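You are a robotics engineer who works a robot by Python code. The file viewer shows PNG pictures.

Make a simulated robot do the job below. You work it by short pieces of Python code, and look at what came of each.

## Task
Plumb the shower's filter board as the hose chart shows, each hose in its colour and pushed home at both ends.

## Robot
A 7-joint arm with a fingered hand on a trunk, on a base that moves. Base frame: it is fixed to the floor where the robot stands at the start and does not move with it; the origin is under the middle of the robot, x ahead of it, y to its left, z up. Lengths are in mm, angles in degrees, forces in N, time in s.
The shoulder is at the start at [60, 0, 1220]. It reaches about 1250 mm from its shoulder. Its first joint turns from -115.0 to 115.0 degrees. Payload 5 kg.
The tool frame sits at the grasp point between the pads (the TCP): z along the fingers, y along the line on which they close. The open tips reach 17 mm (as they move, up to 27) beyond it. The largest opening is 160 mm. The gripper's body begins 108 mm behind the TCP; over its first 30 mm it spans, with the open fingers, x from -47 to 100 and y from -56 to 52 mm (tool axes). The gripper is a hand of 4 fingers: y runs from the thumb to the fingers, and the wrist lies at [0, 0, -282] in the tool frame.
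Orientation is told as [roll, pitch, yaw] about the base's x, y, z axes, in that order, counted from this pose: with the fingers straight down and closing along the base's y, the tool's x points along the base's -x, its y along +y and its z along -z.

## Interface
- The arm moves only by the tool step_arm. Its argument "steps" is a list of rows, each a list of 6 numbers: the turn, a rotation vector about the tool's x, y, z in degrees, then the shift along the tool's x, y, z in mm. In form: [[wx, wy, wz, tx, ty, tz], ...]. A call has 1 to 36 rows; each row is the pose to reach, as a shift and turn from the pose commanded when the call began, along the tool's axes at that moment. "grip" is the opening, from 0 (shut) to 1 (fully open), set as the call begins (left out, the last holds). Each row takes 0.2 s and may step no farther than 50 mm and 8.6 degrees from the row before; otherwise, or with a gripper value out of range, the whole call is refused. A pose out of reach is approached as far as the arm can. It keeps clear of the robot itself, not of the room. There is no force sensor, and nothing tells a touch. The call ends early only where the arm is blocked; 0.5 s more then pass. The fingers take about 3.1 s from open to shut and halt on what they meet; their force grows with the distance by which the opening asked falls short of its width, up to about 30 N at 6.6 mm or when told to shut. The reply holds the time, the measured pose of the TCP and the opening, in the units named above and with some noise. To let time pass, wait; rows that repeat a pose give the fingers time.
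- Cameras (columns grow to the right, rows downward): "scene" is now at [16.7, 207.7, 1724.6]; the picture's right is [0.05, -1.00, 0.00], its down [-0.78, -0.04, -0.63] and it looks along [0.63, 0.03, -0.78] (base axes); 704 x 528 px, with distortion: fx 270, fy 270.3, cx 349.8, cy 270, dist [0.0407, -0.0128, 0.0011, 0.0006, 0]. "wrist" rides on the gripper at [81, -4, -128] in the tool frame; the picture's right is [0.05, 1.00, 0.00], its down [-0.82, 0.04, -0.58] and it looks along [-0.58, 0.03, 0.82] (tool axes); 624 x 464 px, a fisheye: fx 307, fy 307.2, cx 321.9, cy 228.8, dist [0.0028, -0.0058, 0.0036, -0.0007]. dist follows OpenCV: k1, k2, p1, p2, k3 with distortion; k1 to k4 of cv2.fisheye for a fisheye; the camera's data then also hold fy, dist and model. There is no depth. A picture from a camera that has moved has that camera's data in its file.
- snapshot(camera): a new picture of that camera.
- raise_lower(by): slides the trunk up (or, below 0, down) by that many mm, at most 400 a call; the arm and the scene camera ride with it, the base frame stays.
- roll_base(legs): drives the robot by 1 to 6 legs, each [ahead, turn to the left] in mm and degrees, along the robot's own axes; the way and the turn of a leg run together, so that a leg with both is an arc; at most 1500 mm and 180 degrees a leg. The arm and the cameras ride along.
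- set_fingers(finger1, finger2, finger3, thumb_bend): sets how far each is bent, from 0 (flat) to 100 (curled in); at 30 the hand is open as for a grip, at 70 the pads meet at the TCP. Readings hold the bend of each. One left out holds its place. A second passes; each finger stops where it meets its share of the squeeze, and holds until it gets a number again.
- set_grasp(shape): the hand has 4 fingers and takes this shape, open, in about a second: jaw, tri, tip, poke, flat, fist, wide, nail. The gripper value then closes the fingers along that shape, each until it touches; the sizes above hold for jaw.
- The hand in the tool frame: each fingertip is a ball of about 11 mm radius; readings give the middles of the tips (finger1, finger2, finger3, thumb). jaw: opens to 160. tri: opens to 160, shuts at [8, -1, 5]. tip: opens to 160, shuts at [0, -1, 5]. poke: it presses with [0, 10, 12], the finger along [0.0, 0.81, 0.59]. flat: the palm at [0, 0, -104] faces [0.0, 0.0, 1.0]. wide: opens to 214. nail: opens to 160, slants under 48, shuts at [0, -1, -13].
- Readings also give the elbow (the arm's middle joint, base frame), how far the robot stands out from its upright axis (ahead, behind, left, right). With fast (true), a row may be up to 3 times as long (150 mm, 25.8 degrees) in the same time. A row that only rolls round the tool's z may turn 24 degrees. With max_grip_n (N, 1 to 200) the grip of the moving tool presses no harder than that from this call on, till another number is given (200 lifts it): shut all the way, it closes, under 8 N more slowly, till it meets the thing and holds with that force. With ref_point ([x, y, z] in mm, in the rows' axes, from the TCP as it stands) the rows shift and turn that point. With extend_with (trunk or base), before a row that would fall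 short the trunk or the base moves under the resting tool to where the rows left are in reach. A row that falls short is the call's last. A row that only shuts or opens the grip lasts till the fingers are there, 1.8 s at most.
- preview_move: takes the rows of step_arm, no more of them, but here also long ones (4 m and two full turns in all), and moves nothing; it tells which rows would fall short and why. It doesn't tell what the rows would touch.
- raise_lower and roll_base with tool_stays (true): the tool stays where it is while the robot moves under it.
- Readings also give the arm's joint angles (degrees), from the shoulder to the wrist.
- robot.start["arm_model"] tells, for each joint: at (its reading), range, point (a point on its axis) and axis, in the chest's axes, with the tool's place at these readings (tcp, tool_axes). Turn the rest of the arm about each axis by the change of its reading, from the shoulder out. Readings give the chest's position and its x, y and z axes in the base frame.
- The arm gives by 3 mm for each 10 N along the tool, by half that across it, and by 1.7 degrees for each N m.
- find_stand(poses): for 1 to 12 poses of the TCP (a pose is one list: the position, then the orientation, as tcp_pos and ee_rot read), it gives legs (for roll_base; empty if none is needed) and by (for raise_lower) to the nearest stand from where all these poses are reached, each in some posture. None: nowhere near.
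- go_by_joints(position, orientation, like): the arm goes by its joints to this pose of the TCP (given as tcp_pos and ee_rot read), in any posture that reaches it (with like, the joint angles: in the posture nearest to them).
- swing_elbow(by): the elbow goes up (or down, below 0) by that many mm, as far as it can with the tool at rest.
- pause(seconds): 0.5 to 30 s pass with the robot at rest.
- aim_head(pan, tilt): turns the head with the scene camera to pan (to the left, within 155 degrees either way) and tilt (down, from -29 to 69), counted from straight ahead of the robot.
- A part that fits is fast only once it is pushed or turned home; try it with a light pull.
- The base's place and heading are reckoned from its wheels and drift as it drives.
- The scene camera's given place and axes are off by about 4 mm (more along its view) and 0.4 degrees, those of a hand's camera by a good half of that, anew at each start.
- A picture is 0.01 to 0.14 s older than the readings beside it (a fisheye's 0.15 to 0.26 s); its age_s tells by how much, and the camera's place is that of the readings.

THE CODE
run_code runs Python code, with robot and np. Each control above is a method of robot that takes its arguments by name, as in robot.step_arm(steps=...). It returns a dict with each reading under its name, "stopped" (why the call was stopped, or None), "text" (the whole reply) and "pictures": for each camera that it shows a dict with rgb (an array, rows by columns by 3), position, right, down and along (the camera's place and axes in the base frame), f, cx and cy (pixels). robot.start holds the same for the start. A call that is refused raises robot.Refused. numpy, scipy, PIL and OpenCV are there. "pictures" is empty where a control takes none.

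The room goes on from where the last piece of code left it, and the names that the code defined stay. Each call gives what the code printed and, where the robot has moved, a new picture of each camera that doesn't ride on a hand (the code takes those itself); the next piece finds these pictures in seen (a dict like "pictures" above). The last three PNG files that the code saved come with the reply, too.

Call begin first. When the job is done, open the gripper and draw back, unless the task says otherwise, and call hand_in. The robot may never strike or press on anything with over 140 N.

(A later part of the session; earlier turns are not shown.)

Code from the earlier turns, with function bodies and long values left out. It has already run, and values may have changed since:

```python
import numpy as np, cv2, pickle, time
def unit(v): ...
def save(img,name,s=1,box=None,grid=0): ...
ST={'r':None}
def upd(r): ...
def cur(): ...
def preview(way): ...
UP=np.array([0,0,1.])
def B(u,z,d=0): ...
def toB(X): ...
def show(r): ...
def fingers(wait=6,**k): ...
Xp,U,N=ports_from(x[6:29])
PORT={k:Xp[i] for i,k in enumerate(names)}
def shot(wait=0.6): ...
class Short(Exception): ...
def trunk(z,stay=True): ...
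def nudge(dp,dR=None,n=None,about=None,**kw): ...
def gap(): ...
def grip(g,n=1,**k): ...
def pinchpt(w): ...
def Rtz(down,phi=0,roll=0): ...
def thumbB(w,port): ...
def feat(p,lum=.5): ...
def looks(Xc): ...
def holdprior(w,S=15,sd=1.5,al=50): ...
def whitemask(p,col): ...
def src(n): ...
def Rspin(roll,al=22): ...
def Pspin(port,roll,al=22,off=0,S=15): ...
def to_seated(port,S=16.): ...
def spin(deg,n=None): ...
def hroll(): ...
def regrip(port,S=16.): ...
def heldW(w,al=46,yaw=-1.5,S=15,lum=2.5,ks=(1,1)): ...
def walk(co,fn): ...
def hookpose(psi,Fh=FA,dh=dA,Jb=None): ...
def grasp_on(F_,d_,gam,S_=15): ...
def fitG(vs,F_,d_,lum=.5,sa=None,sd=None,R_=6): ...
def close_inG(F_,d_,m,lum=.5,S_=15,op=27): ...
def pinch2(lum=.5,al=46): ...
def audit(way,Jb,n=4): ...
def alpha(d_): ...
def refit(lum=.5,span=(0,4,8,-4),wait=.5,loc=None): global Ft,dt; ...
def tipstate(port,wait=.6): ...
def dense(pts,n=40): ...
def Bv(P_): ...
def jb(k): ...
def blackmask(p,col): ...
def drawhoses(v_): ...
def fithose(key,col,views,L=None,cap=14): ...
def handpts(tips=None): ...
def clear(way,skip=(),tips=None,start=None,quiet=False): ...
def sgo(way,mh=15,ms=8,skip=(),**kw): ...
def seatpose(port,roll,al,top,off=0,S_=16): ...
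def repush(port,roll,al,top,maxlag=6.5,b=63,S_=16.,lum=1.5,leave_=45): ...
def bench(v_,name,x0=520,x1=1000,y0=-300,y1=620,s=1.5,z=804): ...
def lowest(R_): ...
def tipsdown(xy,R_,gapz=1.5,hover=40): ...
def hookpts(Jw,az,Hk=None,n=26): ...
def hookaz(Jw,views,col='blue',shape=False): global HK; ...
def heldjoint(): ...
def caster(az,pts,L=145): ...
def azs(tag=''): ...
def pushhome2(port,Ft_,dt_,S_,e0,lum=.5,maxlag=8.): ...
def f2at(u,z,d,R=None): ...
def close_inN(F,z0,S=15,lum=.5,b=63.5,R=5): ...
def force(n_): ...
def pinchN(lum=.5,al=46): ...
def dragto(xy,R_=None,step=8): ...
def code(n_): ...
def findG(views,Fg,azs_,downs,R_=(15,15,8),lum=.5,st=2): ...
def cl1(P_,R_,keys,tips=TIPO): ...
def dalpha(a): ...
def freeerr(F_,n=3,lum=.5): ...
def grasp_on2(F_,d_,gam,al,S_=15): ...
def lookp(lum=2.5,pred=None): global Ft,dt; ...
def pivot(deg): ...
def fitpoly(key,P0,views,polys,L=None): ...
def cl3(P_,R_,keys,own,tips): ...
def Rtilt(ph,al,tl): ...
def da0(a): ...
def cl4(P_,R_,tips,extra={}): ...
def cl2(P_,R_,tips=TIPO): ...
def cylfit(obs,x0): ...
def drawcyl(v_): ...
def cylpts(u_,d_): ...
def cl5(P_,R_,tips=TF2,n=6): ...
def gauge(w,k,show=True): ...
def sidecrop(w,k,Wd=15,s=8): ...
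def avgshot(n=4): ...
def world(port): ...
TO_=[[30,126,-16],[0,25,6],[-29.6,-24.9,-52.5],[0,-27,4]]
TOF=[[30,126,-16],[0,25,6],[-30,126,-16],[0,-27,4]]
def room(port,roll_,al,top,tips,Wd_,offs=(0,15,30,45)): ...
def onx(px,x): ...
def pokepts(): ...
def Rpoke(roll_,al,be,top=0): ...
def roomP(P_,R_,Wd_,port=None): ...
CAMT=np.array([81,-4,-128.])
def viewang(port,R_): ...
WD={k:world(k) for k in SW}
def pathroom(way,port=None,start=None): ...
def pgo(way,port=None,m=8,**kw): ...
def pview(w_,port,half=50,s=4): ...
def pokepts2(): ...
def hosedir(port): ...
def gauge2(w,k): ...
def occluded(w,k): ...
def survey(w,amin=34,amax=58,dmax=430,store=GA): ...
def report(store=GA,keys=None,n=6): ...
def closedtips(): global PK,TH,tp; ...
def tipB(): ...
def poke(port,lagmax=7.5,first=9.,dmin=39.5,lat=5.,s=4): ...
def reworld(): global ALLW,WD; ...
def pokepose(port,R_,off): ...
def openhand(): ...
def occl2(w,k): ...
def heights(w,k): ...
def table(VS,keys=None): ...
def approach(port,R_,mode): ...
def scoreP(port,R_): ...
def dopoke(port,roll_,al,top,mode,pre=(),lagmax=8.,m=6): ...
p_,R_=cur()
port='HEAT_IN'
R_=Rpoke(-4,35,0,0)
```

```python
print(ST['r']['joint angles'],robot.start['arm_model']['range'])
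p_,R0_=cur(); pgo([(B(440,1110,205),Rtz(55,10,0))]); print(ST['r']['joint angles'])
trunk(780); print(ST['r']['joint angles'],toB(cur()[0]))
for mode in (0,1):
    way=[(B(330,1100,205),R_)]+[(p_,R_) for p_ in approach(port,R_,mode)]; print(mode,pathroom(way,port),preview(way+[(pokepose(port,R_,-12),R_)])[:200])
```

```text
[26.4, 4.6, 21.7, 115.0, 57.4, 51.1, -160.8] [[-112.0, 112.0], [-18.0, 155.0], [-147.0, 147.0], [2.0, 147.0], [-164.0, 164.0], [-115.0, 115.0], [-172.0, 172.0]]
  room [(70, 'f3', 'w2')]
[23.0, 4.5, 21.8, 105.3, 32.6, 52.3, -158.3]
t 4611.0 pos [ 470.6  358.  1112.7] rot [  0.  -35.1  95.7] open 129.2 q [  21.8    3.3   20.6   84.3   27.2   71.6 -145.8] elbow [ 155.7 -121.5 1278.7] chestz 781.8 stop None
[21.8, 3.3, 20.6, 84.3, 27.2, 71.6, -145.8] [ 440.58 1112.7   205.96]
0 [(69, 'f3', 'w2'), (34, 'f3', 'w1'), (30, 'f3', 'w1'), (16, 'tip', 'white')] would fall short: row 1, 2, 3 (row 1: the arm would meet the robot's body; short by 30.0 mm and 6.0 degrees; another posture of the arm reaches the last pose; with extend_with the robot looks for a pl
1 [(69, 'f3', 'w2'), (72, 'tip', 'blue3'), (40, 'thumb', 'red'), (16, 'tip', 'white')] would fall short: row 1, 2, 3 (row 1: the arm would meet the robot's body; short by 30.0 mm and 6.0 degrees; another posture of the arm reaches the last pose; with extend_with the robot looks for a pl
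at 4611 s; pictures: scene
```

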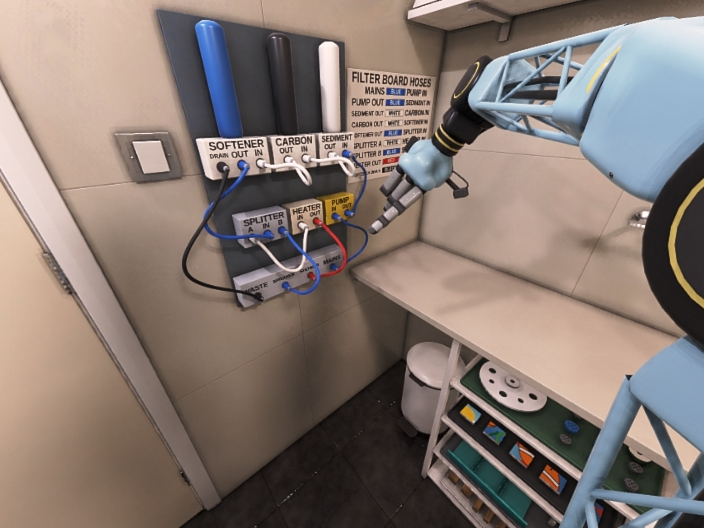

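```python
p1=pokepose(port,R_,16)
for way in ([(B(380,1100,170),Rtz(50,5,0)),(B(310,1085,140),Rpoke(-2,44,0)),(p1-R_[:,2]*40,R_),(p1,R_)],
            [(B(400,1090,150),Rtz(48,5,0)),(B(320,1075,120),Rpoke(0,40,0)),(p1-R_[:,2]*30,R_),(p1,R_)]):
    print(pathroom(way,port),preview(way+[(pokepose(port,R_,-12),R_)])[:200])
```

```text
[(42, 'f3', 'w2'), (38, 'f3', 'w2'), (32, 'f3', 'w1'), (16, 'tip', 'white')] every row is in reach
fingertips at the last pose, as now bent (base frame): [[207.0, 524.0, 1026.0], [332.0, 548.0, 1046.0], [354.0, 517.0, 1106.0], [348.0, 547.0, 1048.0]]
[(39, 'f3', 'w2'), (39, 'f3', 'w2'), (30, 'palm', 'w1'), (16, 'tip', 'white')] every row is in reach
fingertips at the last pose, as now bent (base frame): [[207.0, 524.0, 1026.0], [332.0, 548.0, 1046.0], [354.0, 517.0, 1106.0], [348.0, 547.0, 1048.0]]
at 4611 s; pictures: scene
```

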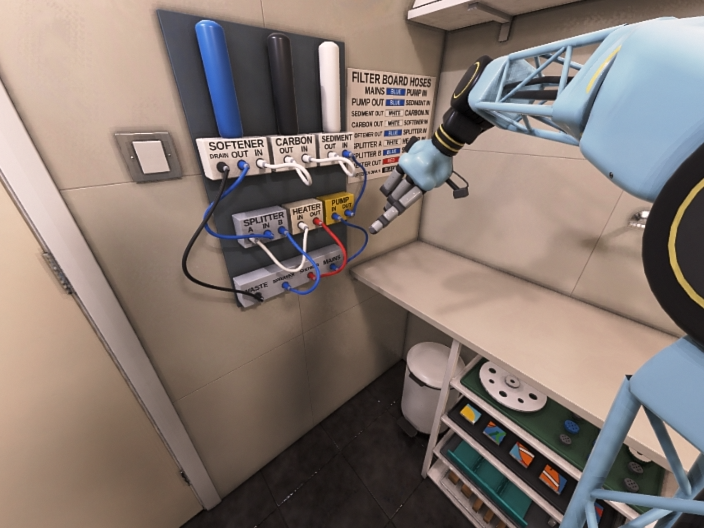

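```python
wayH=[(B(380,1100,170),Rtz(50,5,0)),(B(310,1085,140),Rpoke(-2,44,0)),(p1-R_[:,2]*40,R_),(p1,R_)]
pgo(wayH,port,step=12)
def centrepoke(port,lagmax):
    for it in range(2):
        e_=np.mean([tipB()[0] for i in range(3)],0)-toB(PORT[port]); print('  start',e_)
        if np.hypot(*e_[:2])>1.2: nudge((-e_[0]*U-e_[1]*UP)*.6)
        else: break
    im,wb,wa=poke(port,lagmax=lagmax,first=float(e_[2]-48)); save(im,'a.png',1.3); save(wa['rgb'],'b.png',1.2)
centrepoke(port,9.)
```

```text
room [(42, 'f3', 'w2'), (38, 'f3', 'w2'), (32, 'f3', 'w1'), (16, 'tip', 'white')]
  start [-1.8   1.87 57.1 ]
  start [-0.11 -0.02 57.  ]
  cmd  9.0 tip [ 1.   0.9 48.5] arm gives 0.5 f2 [0.2 2.3 3.2] thumb [  0.4 -12.7   3.8]
  cmd 11.0 tip [ 1.1  0.3 49.1] arm gives 3.1 f2 [0.2 2.3 3.2] thumb [  0.4 -12.7   3.8]
  cmd 13.0 tip [ 1.5  1.1 48.2] arm gives 4.2 f2 [0.2 2.3 3.2] thumb [  0.4 -12.7   3.8]
  cmd 15.0 tip [ 0.5  1.3 48.2] arm gives 6.2 f2 [0.2 2.3 3.2] thumb [  0.4 -12.7   3.8]
  cmd 17.0 tip [ 1.2  1.2 47.6] arm gives 7.6 f2 [0.2 2.3 3.2] thumb [  0.4 -12.7   3.8]
  cmd 19.0 tip [ 0.7  2.  47.6] arm gives 9.5 f2 [0.2 2.3 3.2] thumb [  0.4 -12.7   3.8]
fingers 129.5 [0.0, 73.0, 100.0, 37.0] [[30.2, 127.1, -16.6], [0.2, 2.3, 3.2], [-30.1, -25.2, -53.5], [0.4, -12.7, 3.8]]
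at 4633 s; pictures: scene, a.png, b.png
```

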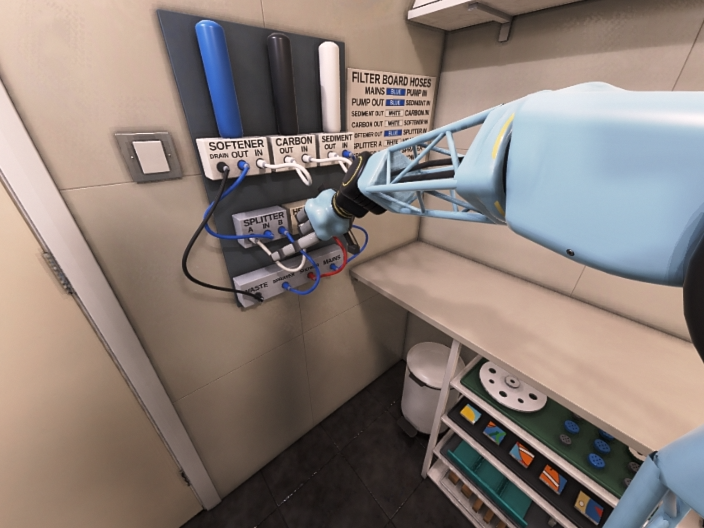

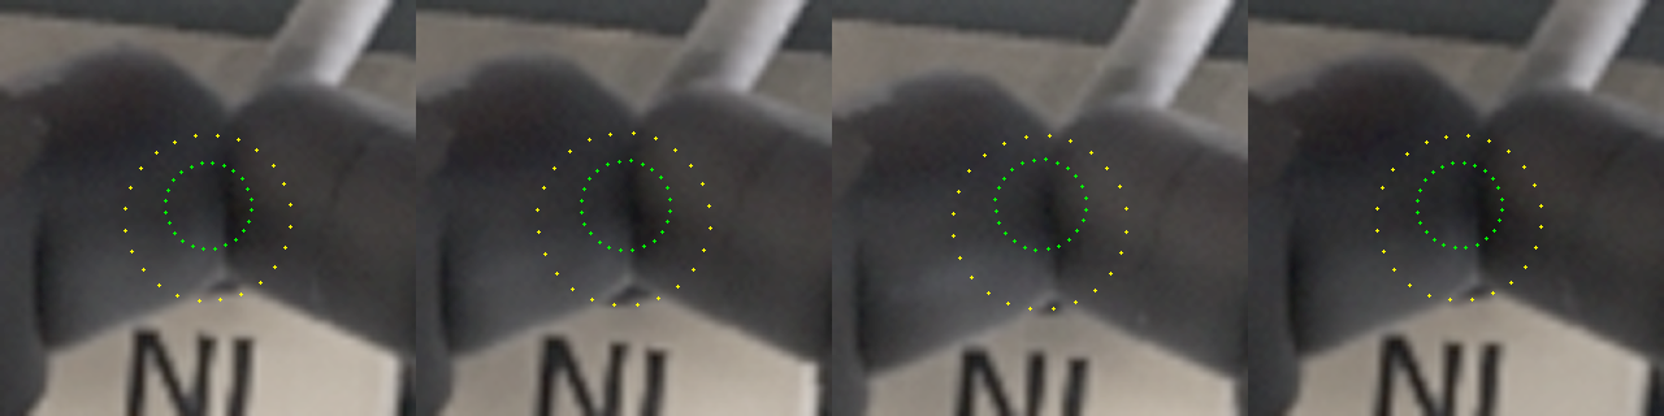

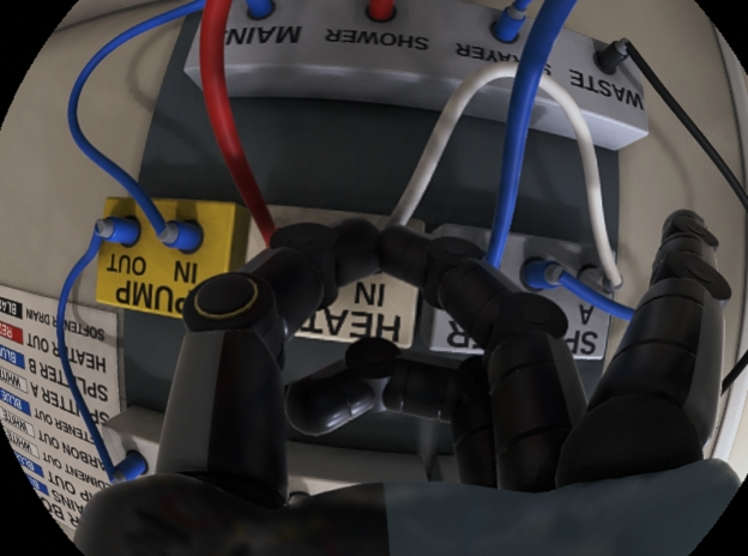

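```python
pgo(wayH[::-1][1:]+[(B(440,1105,180),Rtz(52,15,0))],'HEAT_IN',step=12)
fingers(finger2=63,thumb_bend=63); fingers(finger2=63,thumb_bend=63); show(ST['r']); print(gap())
w=shot(); save(w['rgb'],'a.png',1.3)
port='HEAT_OUT'
for roll_ in (30,38,45,52,60):
    for al in (40,45,50): print(roll_,al,room(port,roll_,al,0,TO_,WD[port]))
```

```text
room [(25, 'thumb', 'red'), (32, 'f3', 'w1'), (38, 'f3', 'w2'), (43, 'f3', 'w2')]
fingers 142.5 [0.0, 63.0, 100.0, 63.0] [[30.2, 127.1, -16.6], [0.4, 24.0, 6.2], [-30.1, -25.2, -53.5], [-0.5, -26.6, 3.3]]
50.69102484661362
30 40 ((np.float64(-3.3), 'palm', 'w2'), (np.float64(9.4), 'f2', 'mid'))
30 45 ((np.float64(-12.9), 'palm', 'w2'), (np.float64(8.9), 'f2', 'mid'))
30 50 ((np.float64(-19.8), 'palm', 'w2'), (np.float64(8.5), 'f2', 'mid'))
38 40 ((np.float64(2.1), 'f3', 'w2'), (np.float64(9.4), 'f2', 'mid'))
38 45 ((np.float64(-3.7), 'f3', 'w2'), (np.float64(8.9), 'f2', 'mid'))
38 50 ((np.float64(-6.0), 'f3', 'w2'), (np.float64(8.5), 'f2', 'mid'))
45 40 ((np.float64(8.7), 'thumb', 'plug PUMP_IN'), (np.float64(9.4), 'f2', 'mid'))
45 45 ((np.float64(4.9), 'thumb', 'plug PUMP_IN'), (np.float64(8.9), 'f2', 'mid'))
45 50 ((np.float64(1.1), 'thumb', 'plug PUMP_IN'), (np.float64(8.5), 'f2', 'mid'))
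52 40 ((np.float64(2.9), 'f3', 'plug PUMP_IN'), (np.float64(9.4), 'f2', 'mid'))
52 45 ((np.float64(0.8), 'f3', 'plug PUMP_IN'), (np.float64(8.9), 'f2', 'mid'))
52 50 ((np.float64(-0.1), 'f3', 'plug PUMP_IN'), (np.float64(8.5), 'f2', 'mid'))
60 40 ((np.float64(-3.3), 'f3', 'plug PUMP_IN'), (np.float64(9.4), 'f2', 'mid'))
60 45 ((np.float64(-7.0), 'f3', 'plug PUMP_IN'), (np.float64(8.9), 'f2', 'mid'))
60 50 ((np.float64(-9.2), 'f3', 'plug PUMP_IN'), (np.float64(8.5), 'f2', 'mid'))
at 4643 s; pictures: scene, a.png
```

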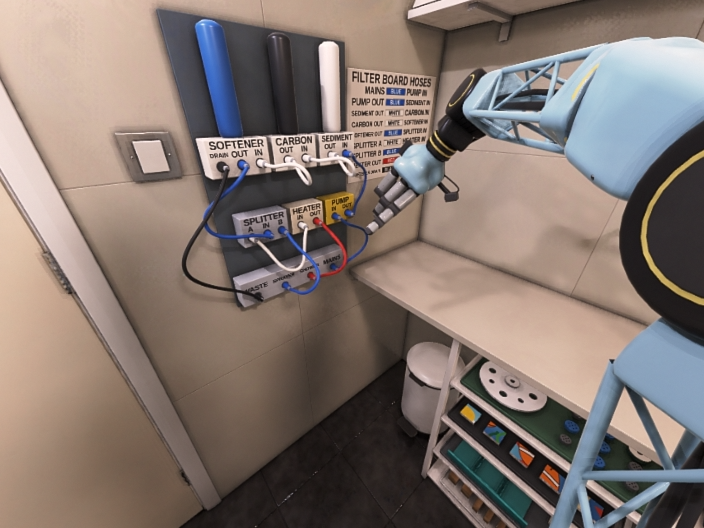

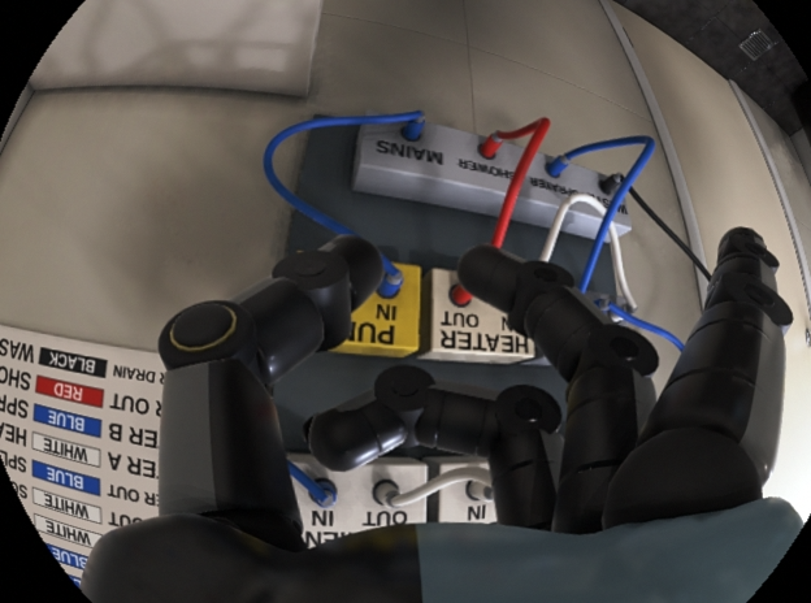

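```python
def pinchin(port,roll_,al,S_=18.,pre=()):
    p_,R_=seatpose(port,roll_,al,0,off=40,S_=S_); way=list(pre)+[(p_,R_)]
    clear(way,skip=(port,)); pv=preview(way+[(seatpose(port,roll_,al,0,off=0,S_=S_-10)[0],R_)])[:200]
    if not pv.startswith('every'): print(pv); raise Short('reach')
    sgo(way,mh=6,skip=(port,),step=12,ang=5)
    tgt=PORT[port]-N*(S_+1); w0_=avgshot(2); nudge(tgt-pinchpt(w0_)-R_[:,2]*12,n=3)
    for i in range(4):
        v_=[shot(.5) for k in range(2)]; w_=v_[-1]; e_=tgt-np.mean([pinchpt(x) for x in v_],0); print('  err',np.array([e_@U,e_[2],-e_@N]))
        if np.linalg.norm(e_)<1.1: break
        nudge(e_*(1 if np.linalg.norm(e_)>2.5 else .7),n=2 if np.linalg.norm(e_)>5 else None)
    save(np.hstack([pview(w0_,port,45,5),pview(w_,port,45,5)]),'b.png'); save(w_['rgb'],'a.png',1.3); return w0_,w_
wq0,wq1=pinchin(port,45,42,pre=[(B(440,1110,140),Rpoke(35,46,0))])
```

```text
leg 0 (37, 'f2', 'w2', [410.0, 1166.0, 168.0]) (125, 'thumb', 'mid', [460.0, 1093.0, 138.0])
  leg 1 (11, 'f3', 'w2', [403.0, 1166.0, 109.0]) (35, 'f2', 'mid', [347.0, 1085.0, 47.0])
  err [-5.24 -4.68 -7.69]
  err [-0.29 -0.67 -1.19]
  err [ 0.01 -0.47 -0.71]
at 4655 s; pictures: scene, b.png, a.png
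```

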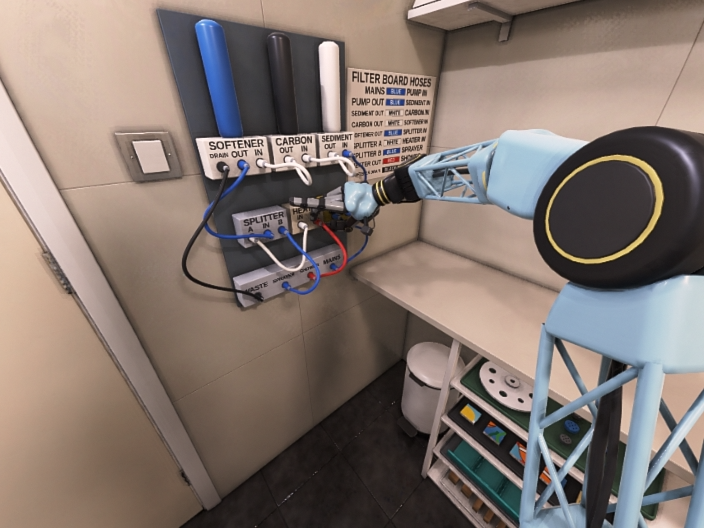

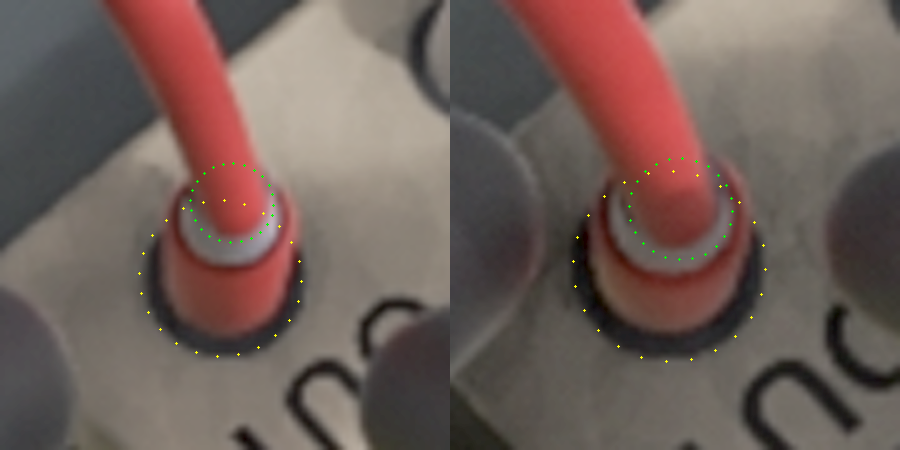

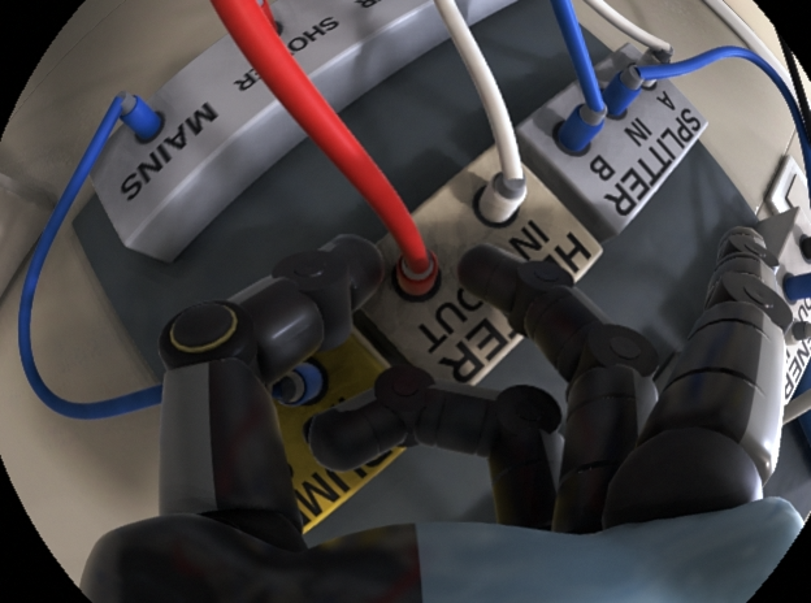

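```python
def pinchpush(port,maxlag=8.,dmin=15.):
    p_,R_=cur()
    fingers(finger2=66,thumb_bend=66); fingers(finger2=75,thumb_bend=75); fingers(finger2=75,thumb_bend=75); print('  gap',gap())
    def dep(n=2):
        v_=[shot(.5) for k in range(n)]; return np.mean([toB(pinchpt(x))-toB(PORT[port]) for x in v_],0),v_[-1]
    e0,w_=dep(3); cmd=0; ims=[pview(w_,port,40,4)]; print('  start',e0.round(1))
    for i in range(7):
        nudge(N*2.); cmd+=2.; e1,w_=dep(); lag=cmd-(e0[2]-e1[2]); print('  cmd %.1f at %s moved %.1f lag %.1f gap %.1f'%(cmd,e1.round(1),e0[2]-e1[2],lag,gap()))
        if lag>maxlag or e1[2]<dmin: break
    ims.append(pview(w_,port,40,4))
    nudge(-N*(lag-2.)); e1,w_=dep(3); print('  resting: moved %.1f'%(e0[2]-e1[2]))
    fingers(finger2=63,thumb_bend=63); fingers(finger2=63,thumb_bend=63); ims.append(pview(shot(),port,40,4))
    nudge(-N*3-R_[:,2]*12,n=3); nudge(-R_[:,2]*28,n=3); w_=avgshot(2); ims.append(pview(w_,port,40,4))
    save(np.hstack(ims),'b.png',1.3); save(w_['rgb'],'a.png',1.3); return w_
nudge(-cur()[1][:,1]*1.0)
wq2=pinchpush(port)
```

```text
gap 33.357607827900374
  start [ 3.3 -1.7 19.4]
  cmd 2.0 at [ 3.3 -1.7 19. ] moved 0.4 lag 1.6 gap 33.4
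  cmd 4.0 at [ 3.1 -1.2 18.7] moved 0.7 lag 3.3 gap 32.2
  cmd 6.0 at [ 2.8 -1.5 18.5] moved 0.9 lag 5.1 gap 33.3
  cmd 8.0 at [ 4.5 -1.1 15.5] moved 3.8 lag 4.2 gap 33.2
  cmd 10.0 at [ 5.1 -1.5 14.3] moved 5.1 lag 4.9 gap 32.5
  resting: moved 4.8
at 4684 s; pictures: scene, b.png, a.png
```

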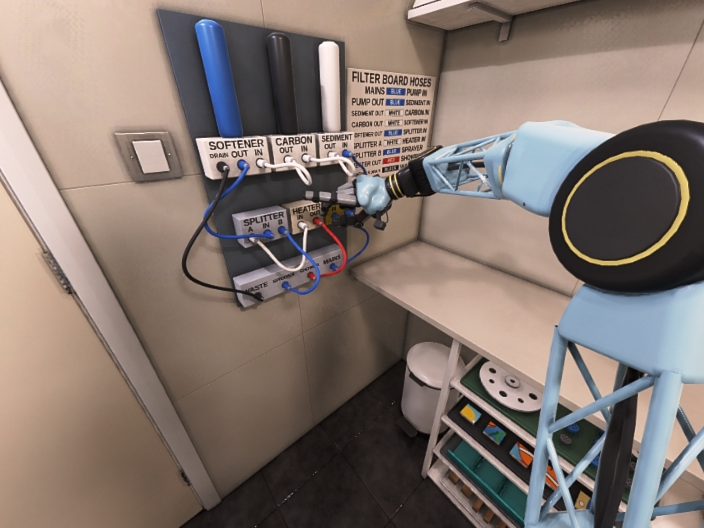

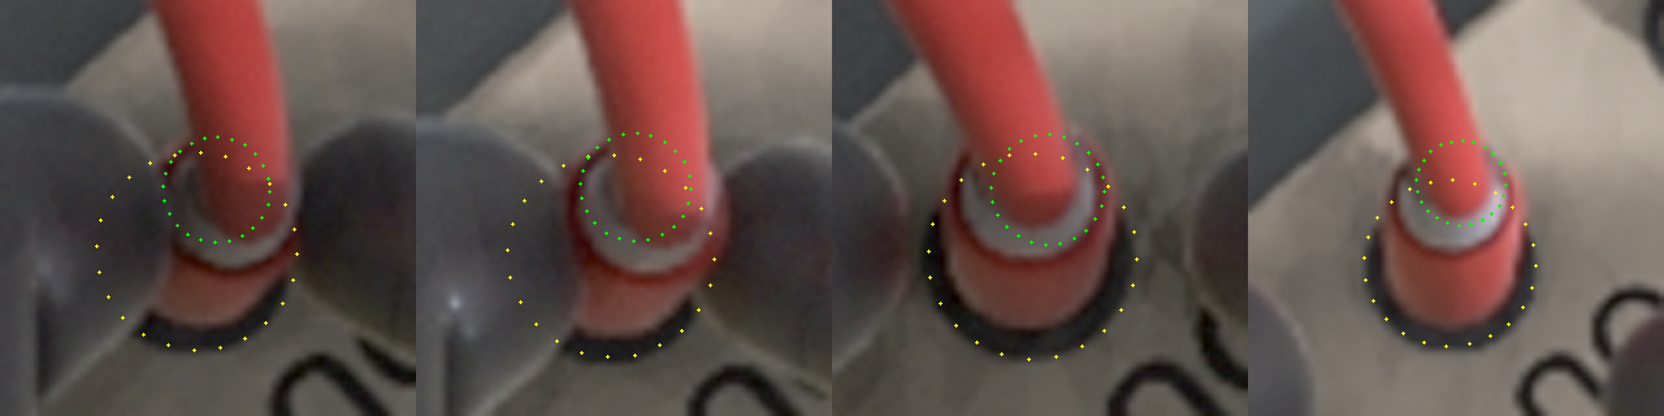

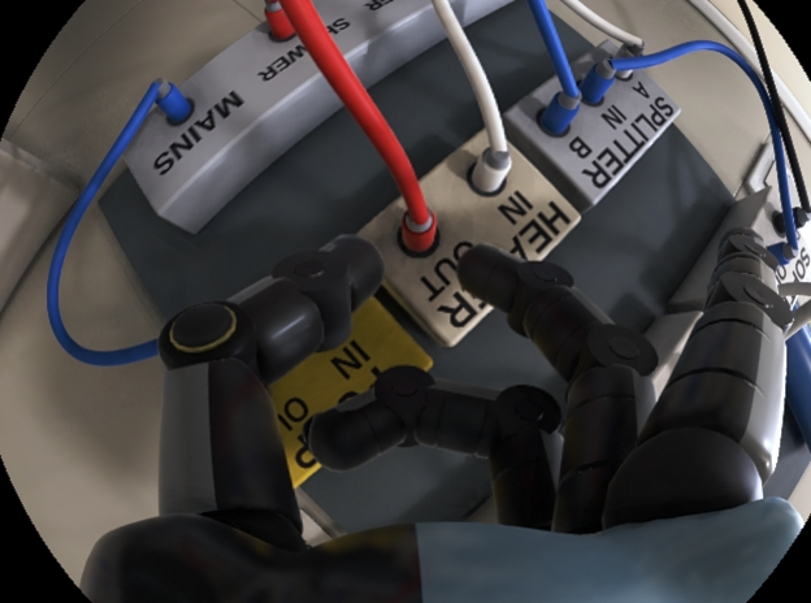

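```python
p_,R_=cur(); sgo([(B(440,1105,140),Rpoke(35,46,0)),(B(480,1080,170),Rpoke(35,52,0))],mh=6,step=12)
openhand()
VB=[]
cands=[(B(500,1010,130),Rpoke(45,65,0)),(B(470,975,105),Rpoke(55,70,0)),(B(455,945,100),Rpoke(65,72,0))]
clear(cands); print(preview(cands)[:200])
for p_,R_ in cands:
    c=p_+R_@CAMT; print([(k,int(np.degrees(np.arccos(-unit(c-PORT[k])@N))),int(np.linalg.norm(c-PORT[k]))) for k in ('MAINS','SHOWER','PUMP_IN','HEAT_OUT')])
```

```text
fingers 223.7 [0.0, 5.0, 0.0, 5.0] [[30.2, 125.8, -15.5], [0.0, 120.9, -11.5], [-30.1, 126.6, -17.1], [0.5, -111.2, -7.0]]
  leg 0 (18, 'f3', 'w2', [400.0, 1172.0, 152.0]) (99, 'f3', 'mid', [430.0, 1119.0, 110.0])
  leg 1 (51, 'f3', 'blueM', [419.0, 1094.0, 83.0]) (70, 'thumb', 'bench', [562.0, 883.0, 113.0])
  leg 2 (34, 'f3', 'blueM', [425.0, 1071.0, 77.0]) (25, 'thumb', 'bench', [530.0, 838.0, 107.0])
every row is in reach
fingertips at the last pose, as now bent (base frame): [[443.0, 433.0, 1061.0], [452.0, 462.0, 1059.0], [464.0, 488.0, 1071.0], [545.0, 457.0, 847.0]]
[('MAINS', 43, 356), ('SHOWER', 50, 403), ('PUMP_IN', 29, 296), ('HEAT_OUT', 39, 335)]
[('MAINS', 42, 306), ('SHOWER', 50, 357), ('PUMP_IN', 31, 263), ('HEAT_OUT', 42, 303)]
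[('MAINS', 39, 280), ('SHOWER', 49, 334), ('PUMP_IN', 34, 261), ('HEAT_OUT', 43, 300)]
at 4695 s; pictures: scene
```

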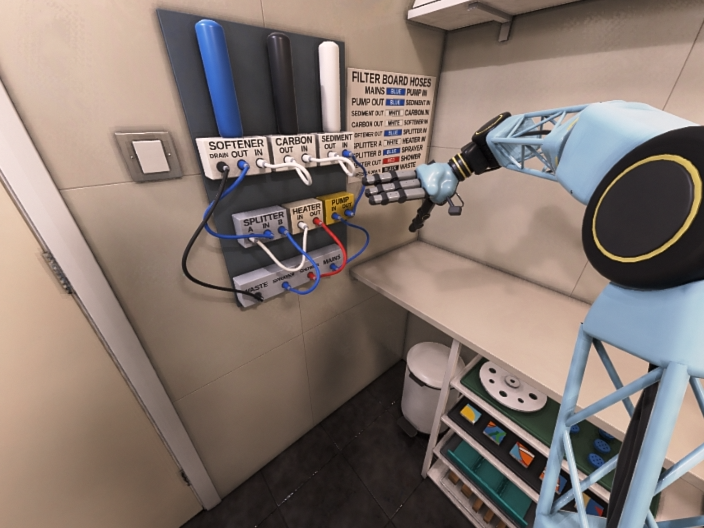

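```python
sgo([(B(505,1050,165),Rpoke(40,58,0))],mh=10,step=12)
for wp in cands:
    sgo([wp],mh=20,ms=20,step=12); VB.append(avgshot(3))
for nm_,vs in (('q',[wq0,wq2]),('B',VB)):
    for i,w_ in enumerate(vs):
        for k in ('MAINS','SHOWER','SPRAYER','PUMP_IN','PUMP_OUT','HEAT_OUT','HEAT_IN','SPL_B'):
            if not occl2(w_,k):
                hc_,hr_,hf_,an_,sc_=heights(w_,k)
                if an_>30: print(nm_,i,'%-8s ang %.0f dist %.0f collar-ring %.1f front-ring %.1f'%(k,an_,np.linalg.norm(w_['position']-PORT[k]),hc_-hr_,hf_-hr_))
save(np.hstack([VB[1]['rgb'],VB[2]['rgb']]),'b.png',1.2)
save(np.hstack([sidecrop(VB[i],k,s=7) for i,k in ((0,'MAINS'),(1,'MAINS'),(2,'MAINS'),(0,'SHOWER'),(1,'SHOWER'),(2,'SHOWER'),(2,'SPRAYER'))]+[sidecrop(wq2,'MAINS',s=7)]),'a.png',1.)
```

```text
q 0 MAINS    ang 46 dist 287 collar-ring 2.4 front-ring 0.4
q 0 SPL_B    ang 38 dist 255 collar-ring 0.8 front-ring 3.3
q 1 MAINS    ang 46 dist 284 collar-ring 2.3 front-ring 0.4
q 1 SPL_B    ang 39 dist 251 collar-ring 0.8 front-ring 4.0
B 0 SHOWER   ang 51 dist 403 collar-ring 2.1 front-ring 2.5
B 0 SPRAYER  ang 57 dist 463 collar-ring 1.5 front-ring 2.7
B 0 PUMP_IN  ang 31 dist 296 collar-ring 0.4 front-ring 4.0
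B 0 HEAT_OUT ang 40 dist 335 collar-ring 0.7 front-ring -0.8
B 1 SHOWER   ang 51 dist 356 collar-ring 2.8 front-ring 3.3
B 1 HEAT_OUT ang 42 dist 302 collar-ring 0.7 front-ring 4.0
B 2 SHOWER   ang 50 dist 335 collar-ring 2.1 front-ring 4.0
B 2 HEAT_OUT ang 44 dist 302 collar-ring 0.9 front-ring 4.0
at 4706 s; pictures: scene, b.png, a.png
```

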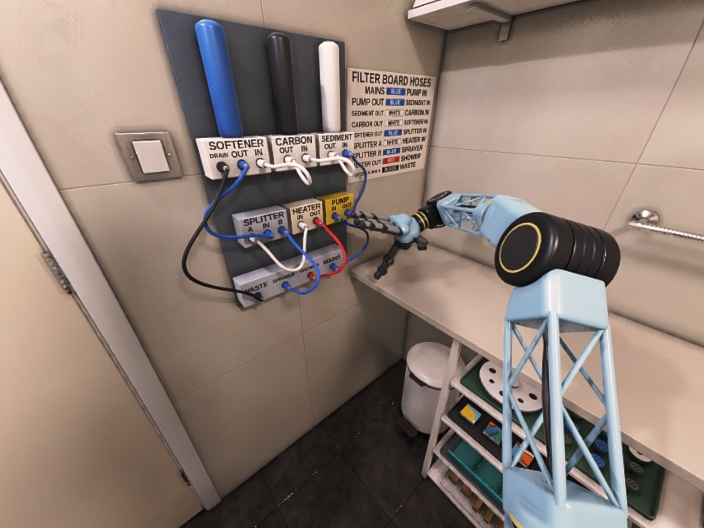

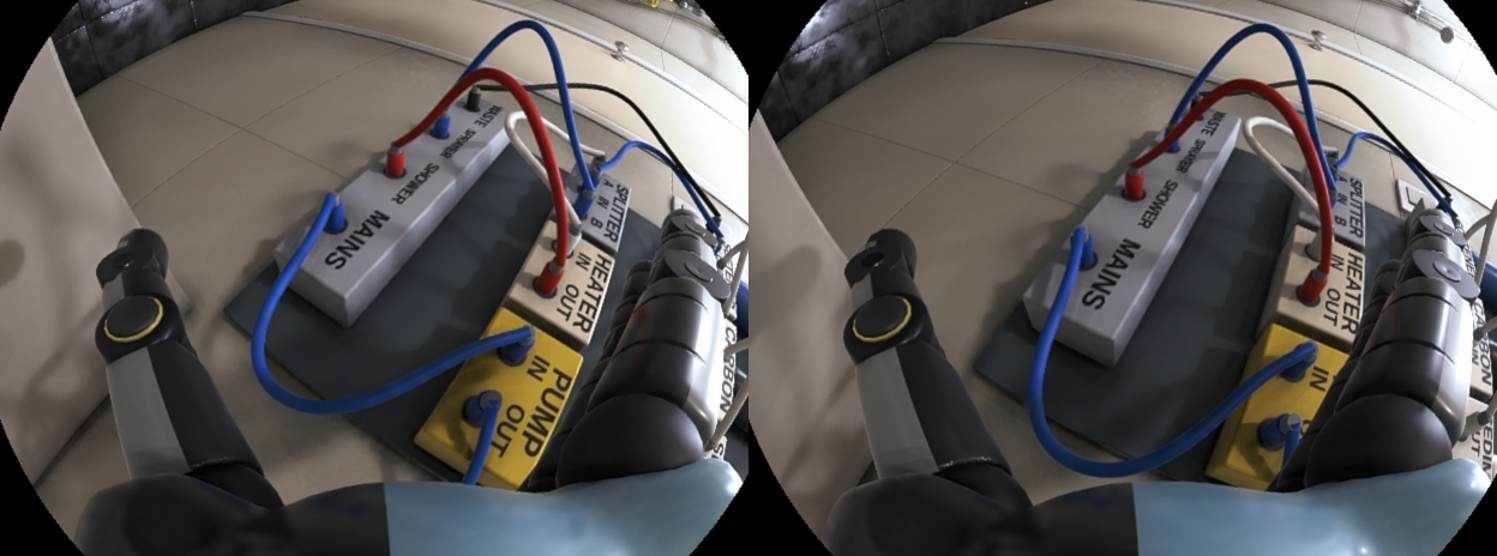

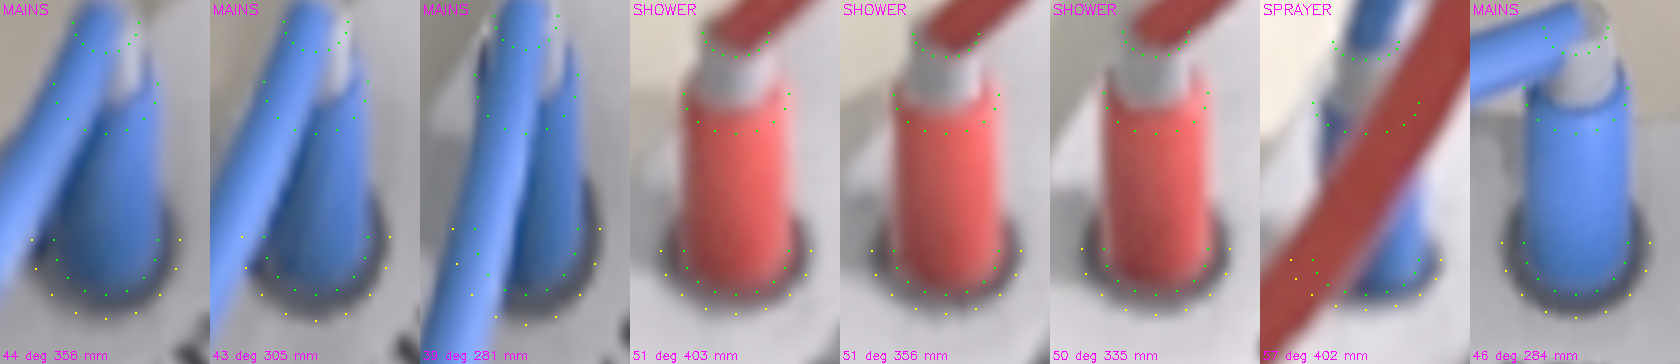

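```python
fitpoly('blueM',[[399,880,32],[455,897,38],[510,915,42],[538,945,47],[510,972,43],[465,1003,33],[414,1050,32]],[VB[1],VB[2],wq2],
 [[(277,163),(257,195),(235,235),(218,275),(217,310),(235,333),(270,339),(310,327),(350,305),(400,286),(440,277)],
  [(277,191),(265,230),(250,280),(241,325),(245,365),(268,387),(300,391),(340,378),(380,350),(425,315),(467,290)],
  [(123,63),(95,100),(65,150),(45,200),(42,245),(58,270),(85,276),(120,268),(180,255),(235,255)]])
reworld()
TG=[[30,100,2],[0,15.5,5.5],[-30,95,4],[0,-16.5,3.5]]
for port in ('MAINS','SHOWER'):
    print(port)
    for roll_ in (60,70,80,90,100):
        for al in (45,52,60):
            a_=room(port,roll_,al,0,TOF,WD[port]); b_=room(port,roll_,al,0,TG,WD[port],offs=(0,))
            print('  ',roll_,al,[(int(x[0]),)+x[1:] for x in a_+b_])
save(np.hstack([drawhoses(VB[1]),drawhoses(VB[2])]),'a.png',1.2)
```

```text
[[399.0, 880.0, 32.0], [448.0, 895.0, 29.0], [501.0, 913.0, 28.0], [533.0, 941.0, 25.0], [522.0, 977.0, 31.0], [479.0, 1007.0, 44.0], [414.0, 1050.0, 32.0]] len 325 res 1.01
MAINS
   60 45 [(5, 'thumb', 'blueM'), (8, 'f2', 'bot'), (4, 'thumb', 'blueM'), (15, 'f2', 'bot')]
   60 52 [(4, 'thumb', 'blueM'), (8, 'f2', 'bot'), (4, 'thumb', 'blueM'), (13, 'f2', 'bot')]
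   60 60 [(-7, 'f3', 'blueM'), (6, 'f3', 'mid'), (4, 'thumb', 'blueM'), (11, 'f2', 'bot')]
   70 45 [(4, 'f3', 'blueM'), (8, 'f3', 'mid'), (5, 'thumb', 'blueM'), (15, 'f2', 'bot')]
   70 52 [(-2, 'f3', 'blueM'), (7, 'f3', 'mid'), (5, 'thumb', 'blueM'), (13, 'f2', 'bot')]
   70 60 [(-9, 'f3', 'blueM'), (4, 'f3', 'mid'), (5, 'thumb', 'blueM'), (11, 'f2', 'bot')]
   80 45 [(-5, 'f3', 'blueM'), (8, 'f2', 'bot'), (6, 'thumb', 'blueM'), (15, 'f2', 'bot')]
   80 52 [(-6, 'f3', 'blueM'), (7, 'f3', 'mid'), (6, 'thumb', 'blueM'), (13, 'f2', 'bot')]
   80 60 [(-6, 'f3', 'blueM'), (6, 'f3', 'mid'), (6, 'thumb', 'blueM'), (11, 'f2', 'bot')]
   90 45 [(-8, 'f3', 'blueM'), (8, 'f2', 'bot'), (6, 'f2', 'blueM'), (15, 'f2', 'bot')]
   90 52 [(-6, 'f3', 'blueM'), (8, 'f2', 'bot'), (6, 'f2', 'blueM'), (13, 'f2', 'bot')]
   90 60 [(-3, 'f3', 'blueM'), (7, 'f2', 'bot'), (2, 'f3', 'blueM'), (11, 'f2', 'bot')]
   100 45 [(-7, 'f3', 'blueM'), (-12, 'palm', 'bench'), (5, 'f2', 'blueM'), (-7, 'palm', 'bench')]
   100 52 [(-4, 'f3', 'blueM'), (-17, 'palm', 'bench'), (4, 'f3', 'blueM'), (-11, 'palm', 'bench')]
   100 60 [(-5, 'f2', 'blueM'), (-21, 'palm', 'bench'), (-7, 'f3', 'blueM'), (-15, 'palm', 'bench')]
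SHOWER
   60 45 [(-9, 'f1', 'red'), (8, 'f2', 'bot'), (1, 'f1', 'white'), (15, 'f2', 'bot')]
   60 52 [(-11, 'f1', 'white'), (8, 'f2', 'bot'), (0, 'f1', 'white'), (13, 'f2', 'bot')]
   60 60 [(-11, 'f1', 'white'), (6, 'f3', 'mid'), (0, 'f1', 'white'), (11, 'f2', 'bot')]
   70 45 [(-12, 'f1', 'white'), (8, 'f3', 'mid'), (2, 'f1', 'white'), (15, 'f2', 'bot')]
   70 52 [(-11, 'f1', 'white'), (7, 'f3', 'mid'), (1, 'f1', 'white'), (13, 'f2', 'bot')]
   70 60 [(-13, 'f1', 'white'), (4, 'f3', 'mid'), (2, 'f1', 'white'), (11, 'f2', 'bot')]
   80 45 [(-4, 'f1', 'white'), (8, 'f2', 'bot'), (5, 'f1', 'white'), (15, 'f2', 'bot')]
   80 52 [(0, 'f1', 'white'), (7, 'f3', 'mid'), (4, 'f1', 'white'), (13, 'f2', 'bot')]
   80 60 [(4, 'f1', 'white'), (6, 'f3', 'mid'), (5, 'f1', 'white'), (11, 'f2', 'bot')]
   90 45 [(8, 'f1', 'red'), (8, 'f2', 'bot'), (8, 'f2', 'red'), (15, 'f2', 'bot')]
   90 52 [(6, 'f1', 'red'), (8, 'f2', 'bot'), (8, 'f2', 'red'), (13, 'f2', 'bot')]
   90 60 [(7, 'f1', 'red'), (7, 'f2', 'bot'), (8, 'f2', 'red'), (11, 'f2', 'bot')]
   100 45 [(9, 'f2', 'red'), (-12, 'palm', 'bench'), (8, 'f2', 'red'), (-7, 'palm', 'bench')]
   100 52 [(10, 'f2', 'red'), (-17, 'palm', 'bench'), (8, 'f2', 'red'), (-11, 'palm', 'bench')]
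   100 60 [(3, 'f3', 'blueM'), (-21, 'palm', 'bench'), (3, 'f3', 'blueM'), (-15, 'palm', 'bench')]
at 4706 s; pictures: a.png
```

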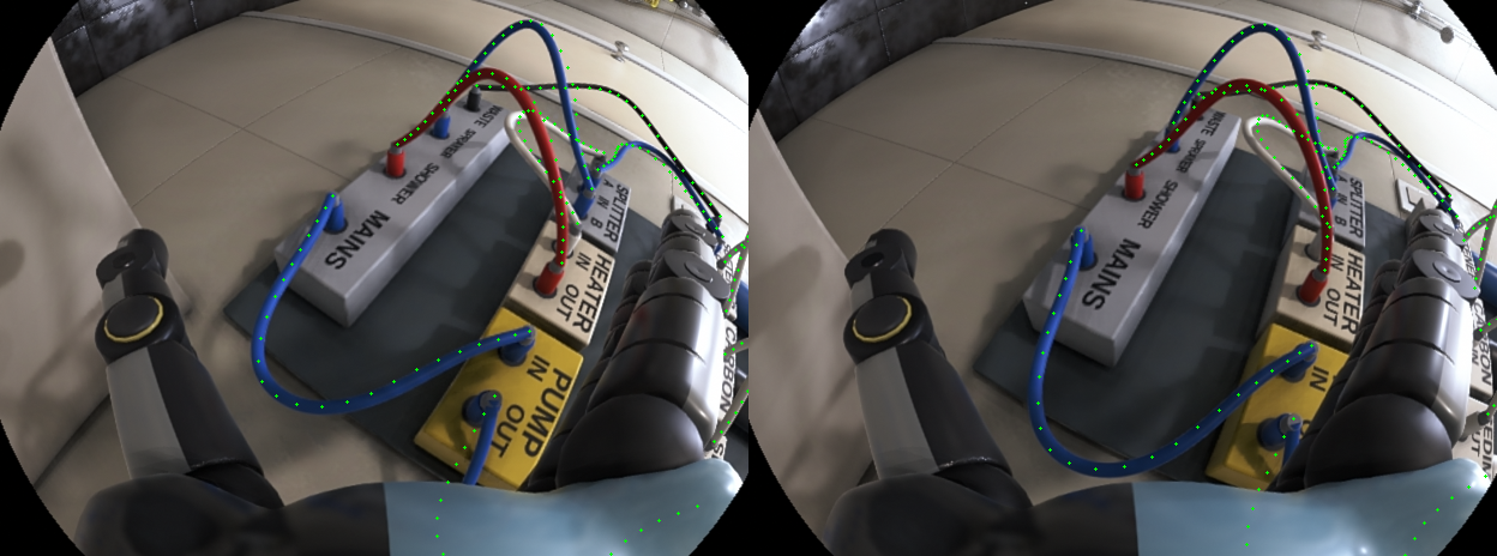

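```python
sgo([(B(470,965,135),Rpoke(65,58,0))],mh=15,ms=15,step=12)
upd(robot.set_grasp(shape='tip')); grip(28/160,3,max_grip_n=200); upd(robot.pause(seconds=2.)); show(ST['r'])
port='MAINS'
wq0,wq1=pinchin(port,65,46,S_=17.,pre=[(B(455,915,95),Rpoke(65,48,0))])
```

```text
tip 29.0 [3.0, 63.0, 1.0, 63.0] [[29.7, 121.6, -12.3], [-0.7, 24.4, 6.5], [-30.0, 125.6, -15.0], [0.0, -27.0, 3.5]]
  leg 0 (28, 'f3', 'blueM', [430.0, 1042.0, 83.0]) (70, 'thumb', 'bench', [502.0, 882.0, 121.0])
  leg 1 (9, 'f3', 'blueM', [412.0, 1028.0, 52.0]) (26, 'f3', 'mid', [403.0, 1021.0, 37.0])
  err [-8.43 -2.91 -9.11]
  err [ 0.17 -0.12  0.32]
at 4722 s; pictures: scene, b.png, a.png
```

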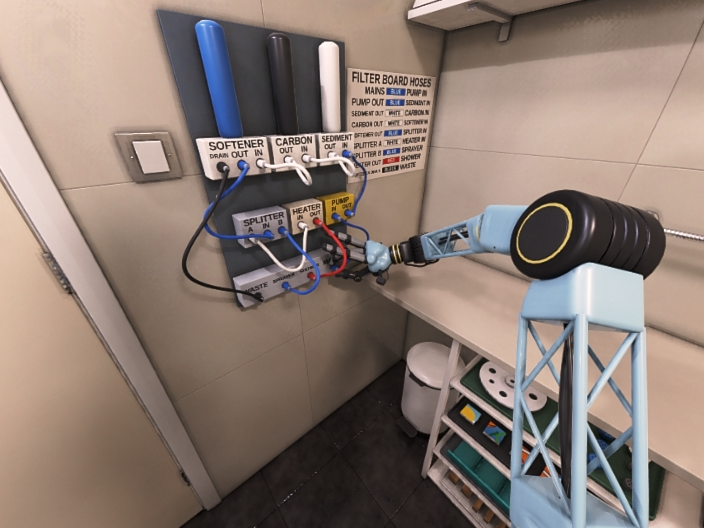

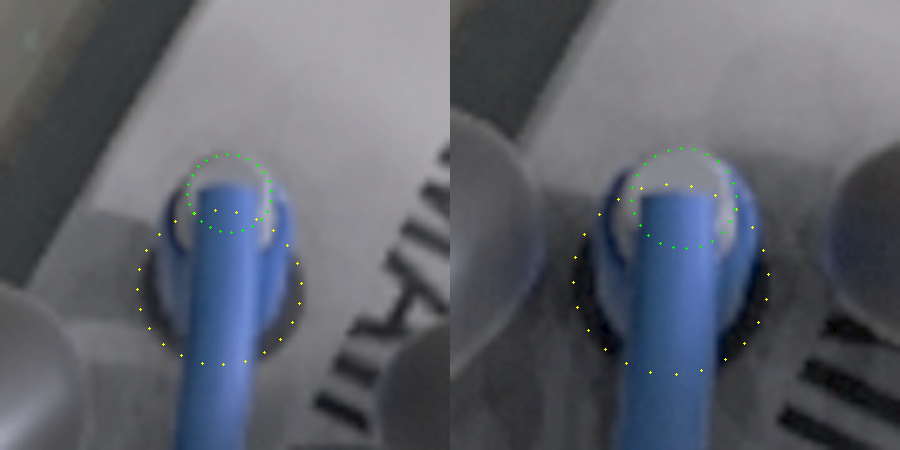

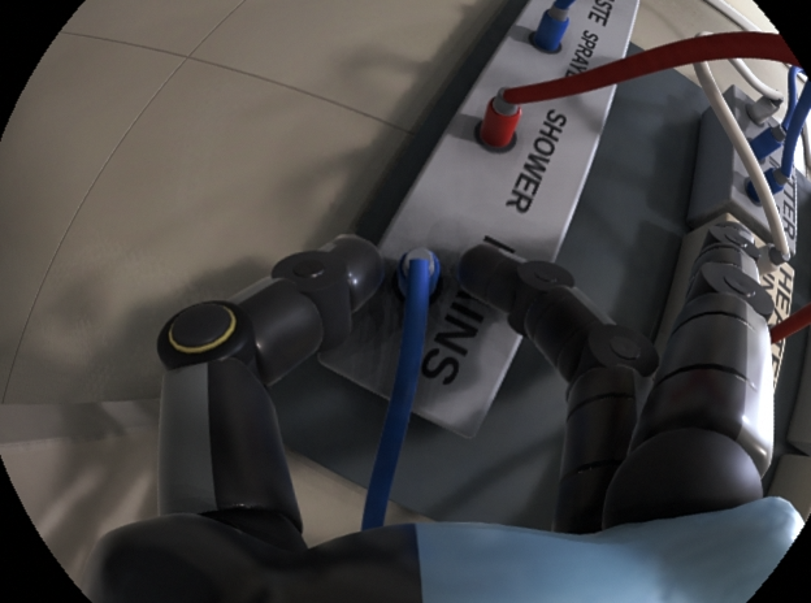

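```python
def pinchpush2(port,maxlag=7.5,dmin=14.):
    p_,R_=cur()
    grip(0,max_grip_n=6); upd(robot.pause(seconds=.8)); grip(0,2,max_grip_n=30); upd(robot.pause(seconds=.8)); show(ST['r'])
    def dep(n=2):
        v_=[shot(.5) for k in range(n)]; return np.mean([toB(pinchpt(x))-toB(PORT[port]) for x in v_],0),v_[-1]
    e0,w_=dep(3); cmd=0; ims=[pview(w_,port,40,4)]; print('  start',e0.round(1),gap()); lag=0
    if gap()>27:
        for i in range(7):
            nudge(N*2.); cmd+=2.; e1,w_=dep(); lag=cmd-(e0[2]-e1[2]); print('  cmd %.1f at %s moved %.1f lag %.1f gap %.1f'%(cmd,e1.round(1),e0[2]-e1[2],lag,gap()))
            if lag>maxlag or e1[2]<dmin: break
        ims.append(pview(w_,port,40,4))
        nudge(-N*(lag-2.)); e1,w_=dep(3); print('  resting: moved %.1f'%(e0[2]-e1[2]))
    grip(28/160,3,max_grip_n=200); upd(robot.pause(seconds=1.5)); show(ST['r']); ims.append(pview(shot(),port,40,4))
    nudge(-N*3-R_[:,2]*12,n=3); nudge(-R_[:,2]*28,n=3); w_=avgshot(2); ims.append(pview(w_,port,40,4))
    save(np.hstack(ims),'b.png',1.3); save(w_['rgb'],'a.png',1.3); return w_
print('SHOWER before',np.round(heights(wq0,'SHOWER'),1),np.round(heights(wq1,'SHOWER'),1))
wq2=pinchpush2(port)
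```

```text
SHOWER before [ 0.4 -1.2  2.8 38.4  1. ] [-0.3 -1.9 -2.1 36.9  1.2]
tip 11.6 [26.0, 68.0, 26.0, 67.0] [[29.8, 94.7, 4.6], [0.4, 14.2, 5.5], [-29.7, 95.3, 4.4], [0.7, -17.8, 2.9]]
  start [-0.6 -0.1 17.4] 32.10685285106592
  cmd 2.0 at [-0.6 -0.1 17.6] moved -0.2 lag 2.2 gap 32.1
  cmd 4.0 at [-0.4 -0.  17.7] moved -0.3 lag 4.3 gap 32.1
  cmd 6.0 at [-0.2  0.  17.4] moved 0.0 lag 6.0 gap 32.1
  cmd 8.0 at [ 0.4 -0.8 16.1] moved 1.3 lag 6.7 gap 32.6
  cmd 10.0 at [ 0.8 -0.7 16.6] moved 0.8 lag 9.2 gap 32.6
  resting: moved -0.1
tip 27.9 [2.0, 63.0, 2.0, 63.0] [[29.5, 122.3, -12.9], [-0.1, 23.9, 5.2], [-29.7, 125.3, -15.0], [0.5, -26.2, 4.2]]
at 4745 s; pictures: scene, b.png, a.png
```

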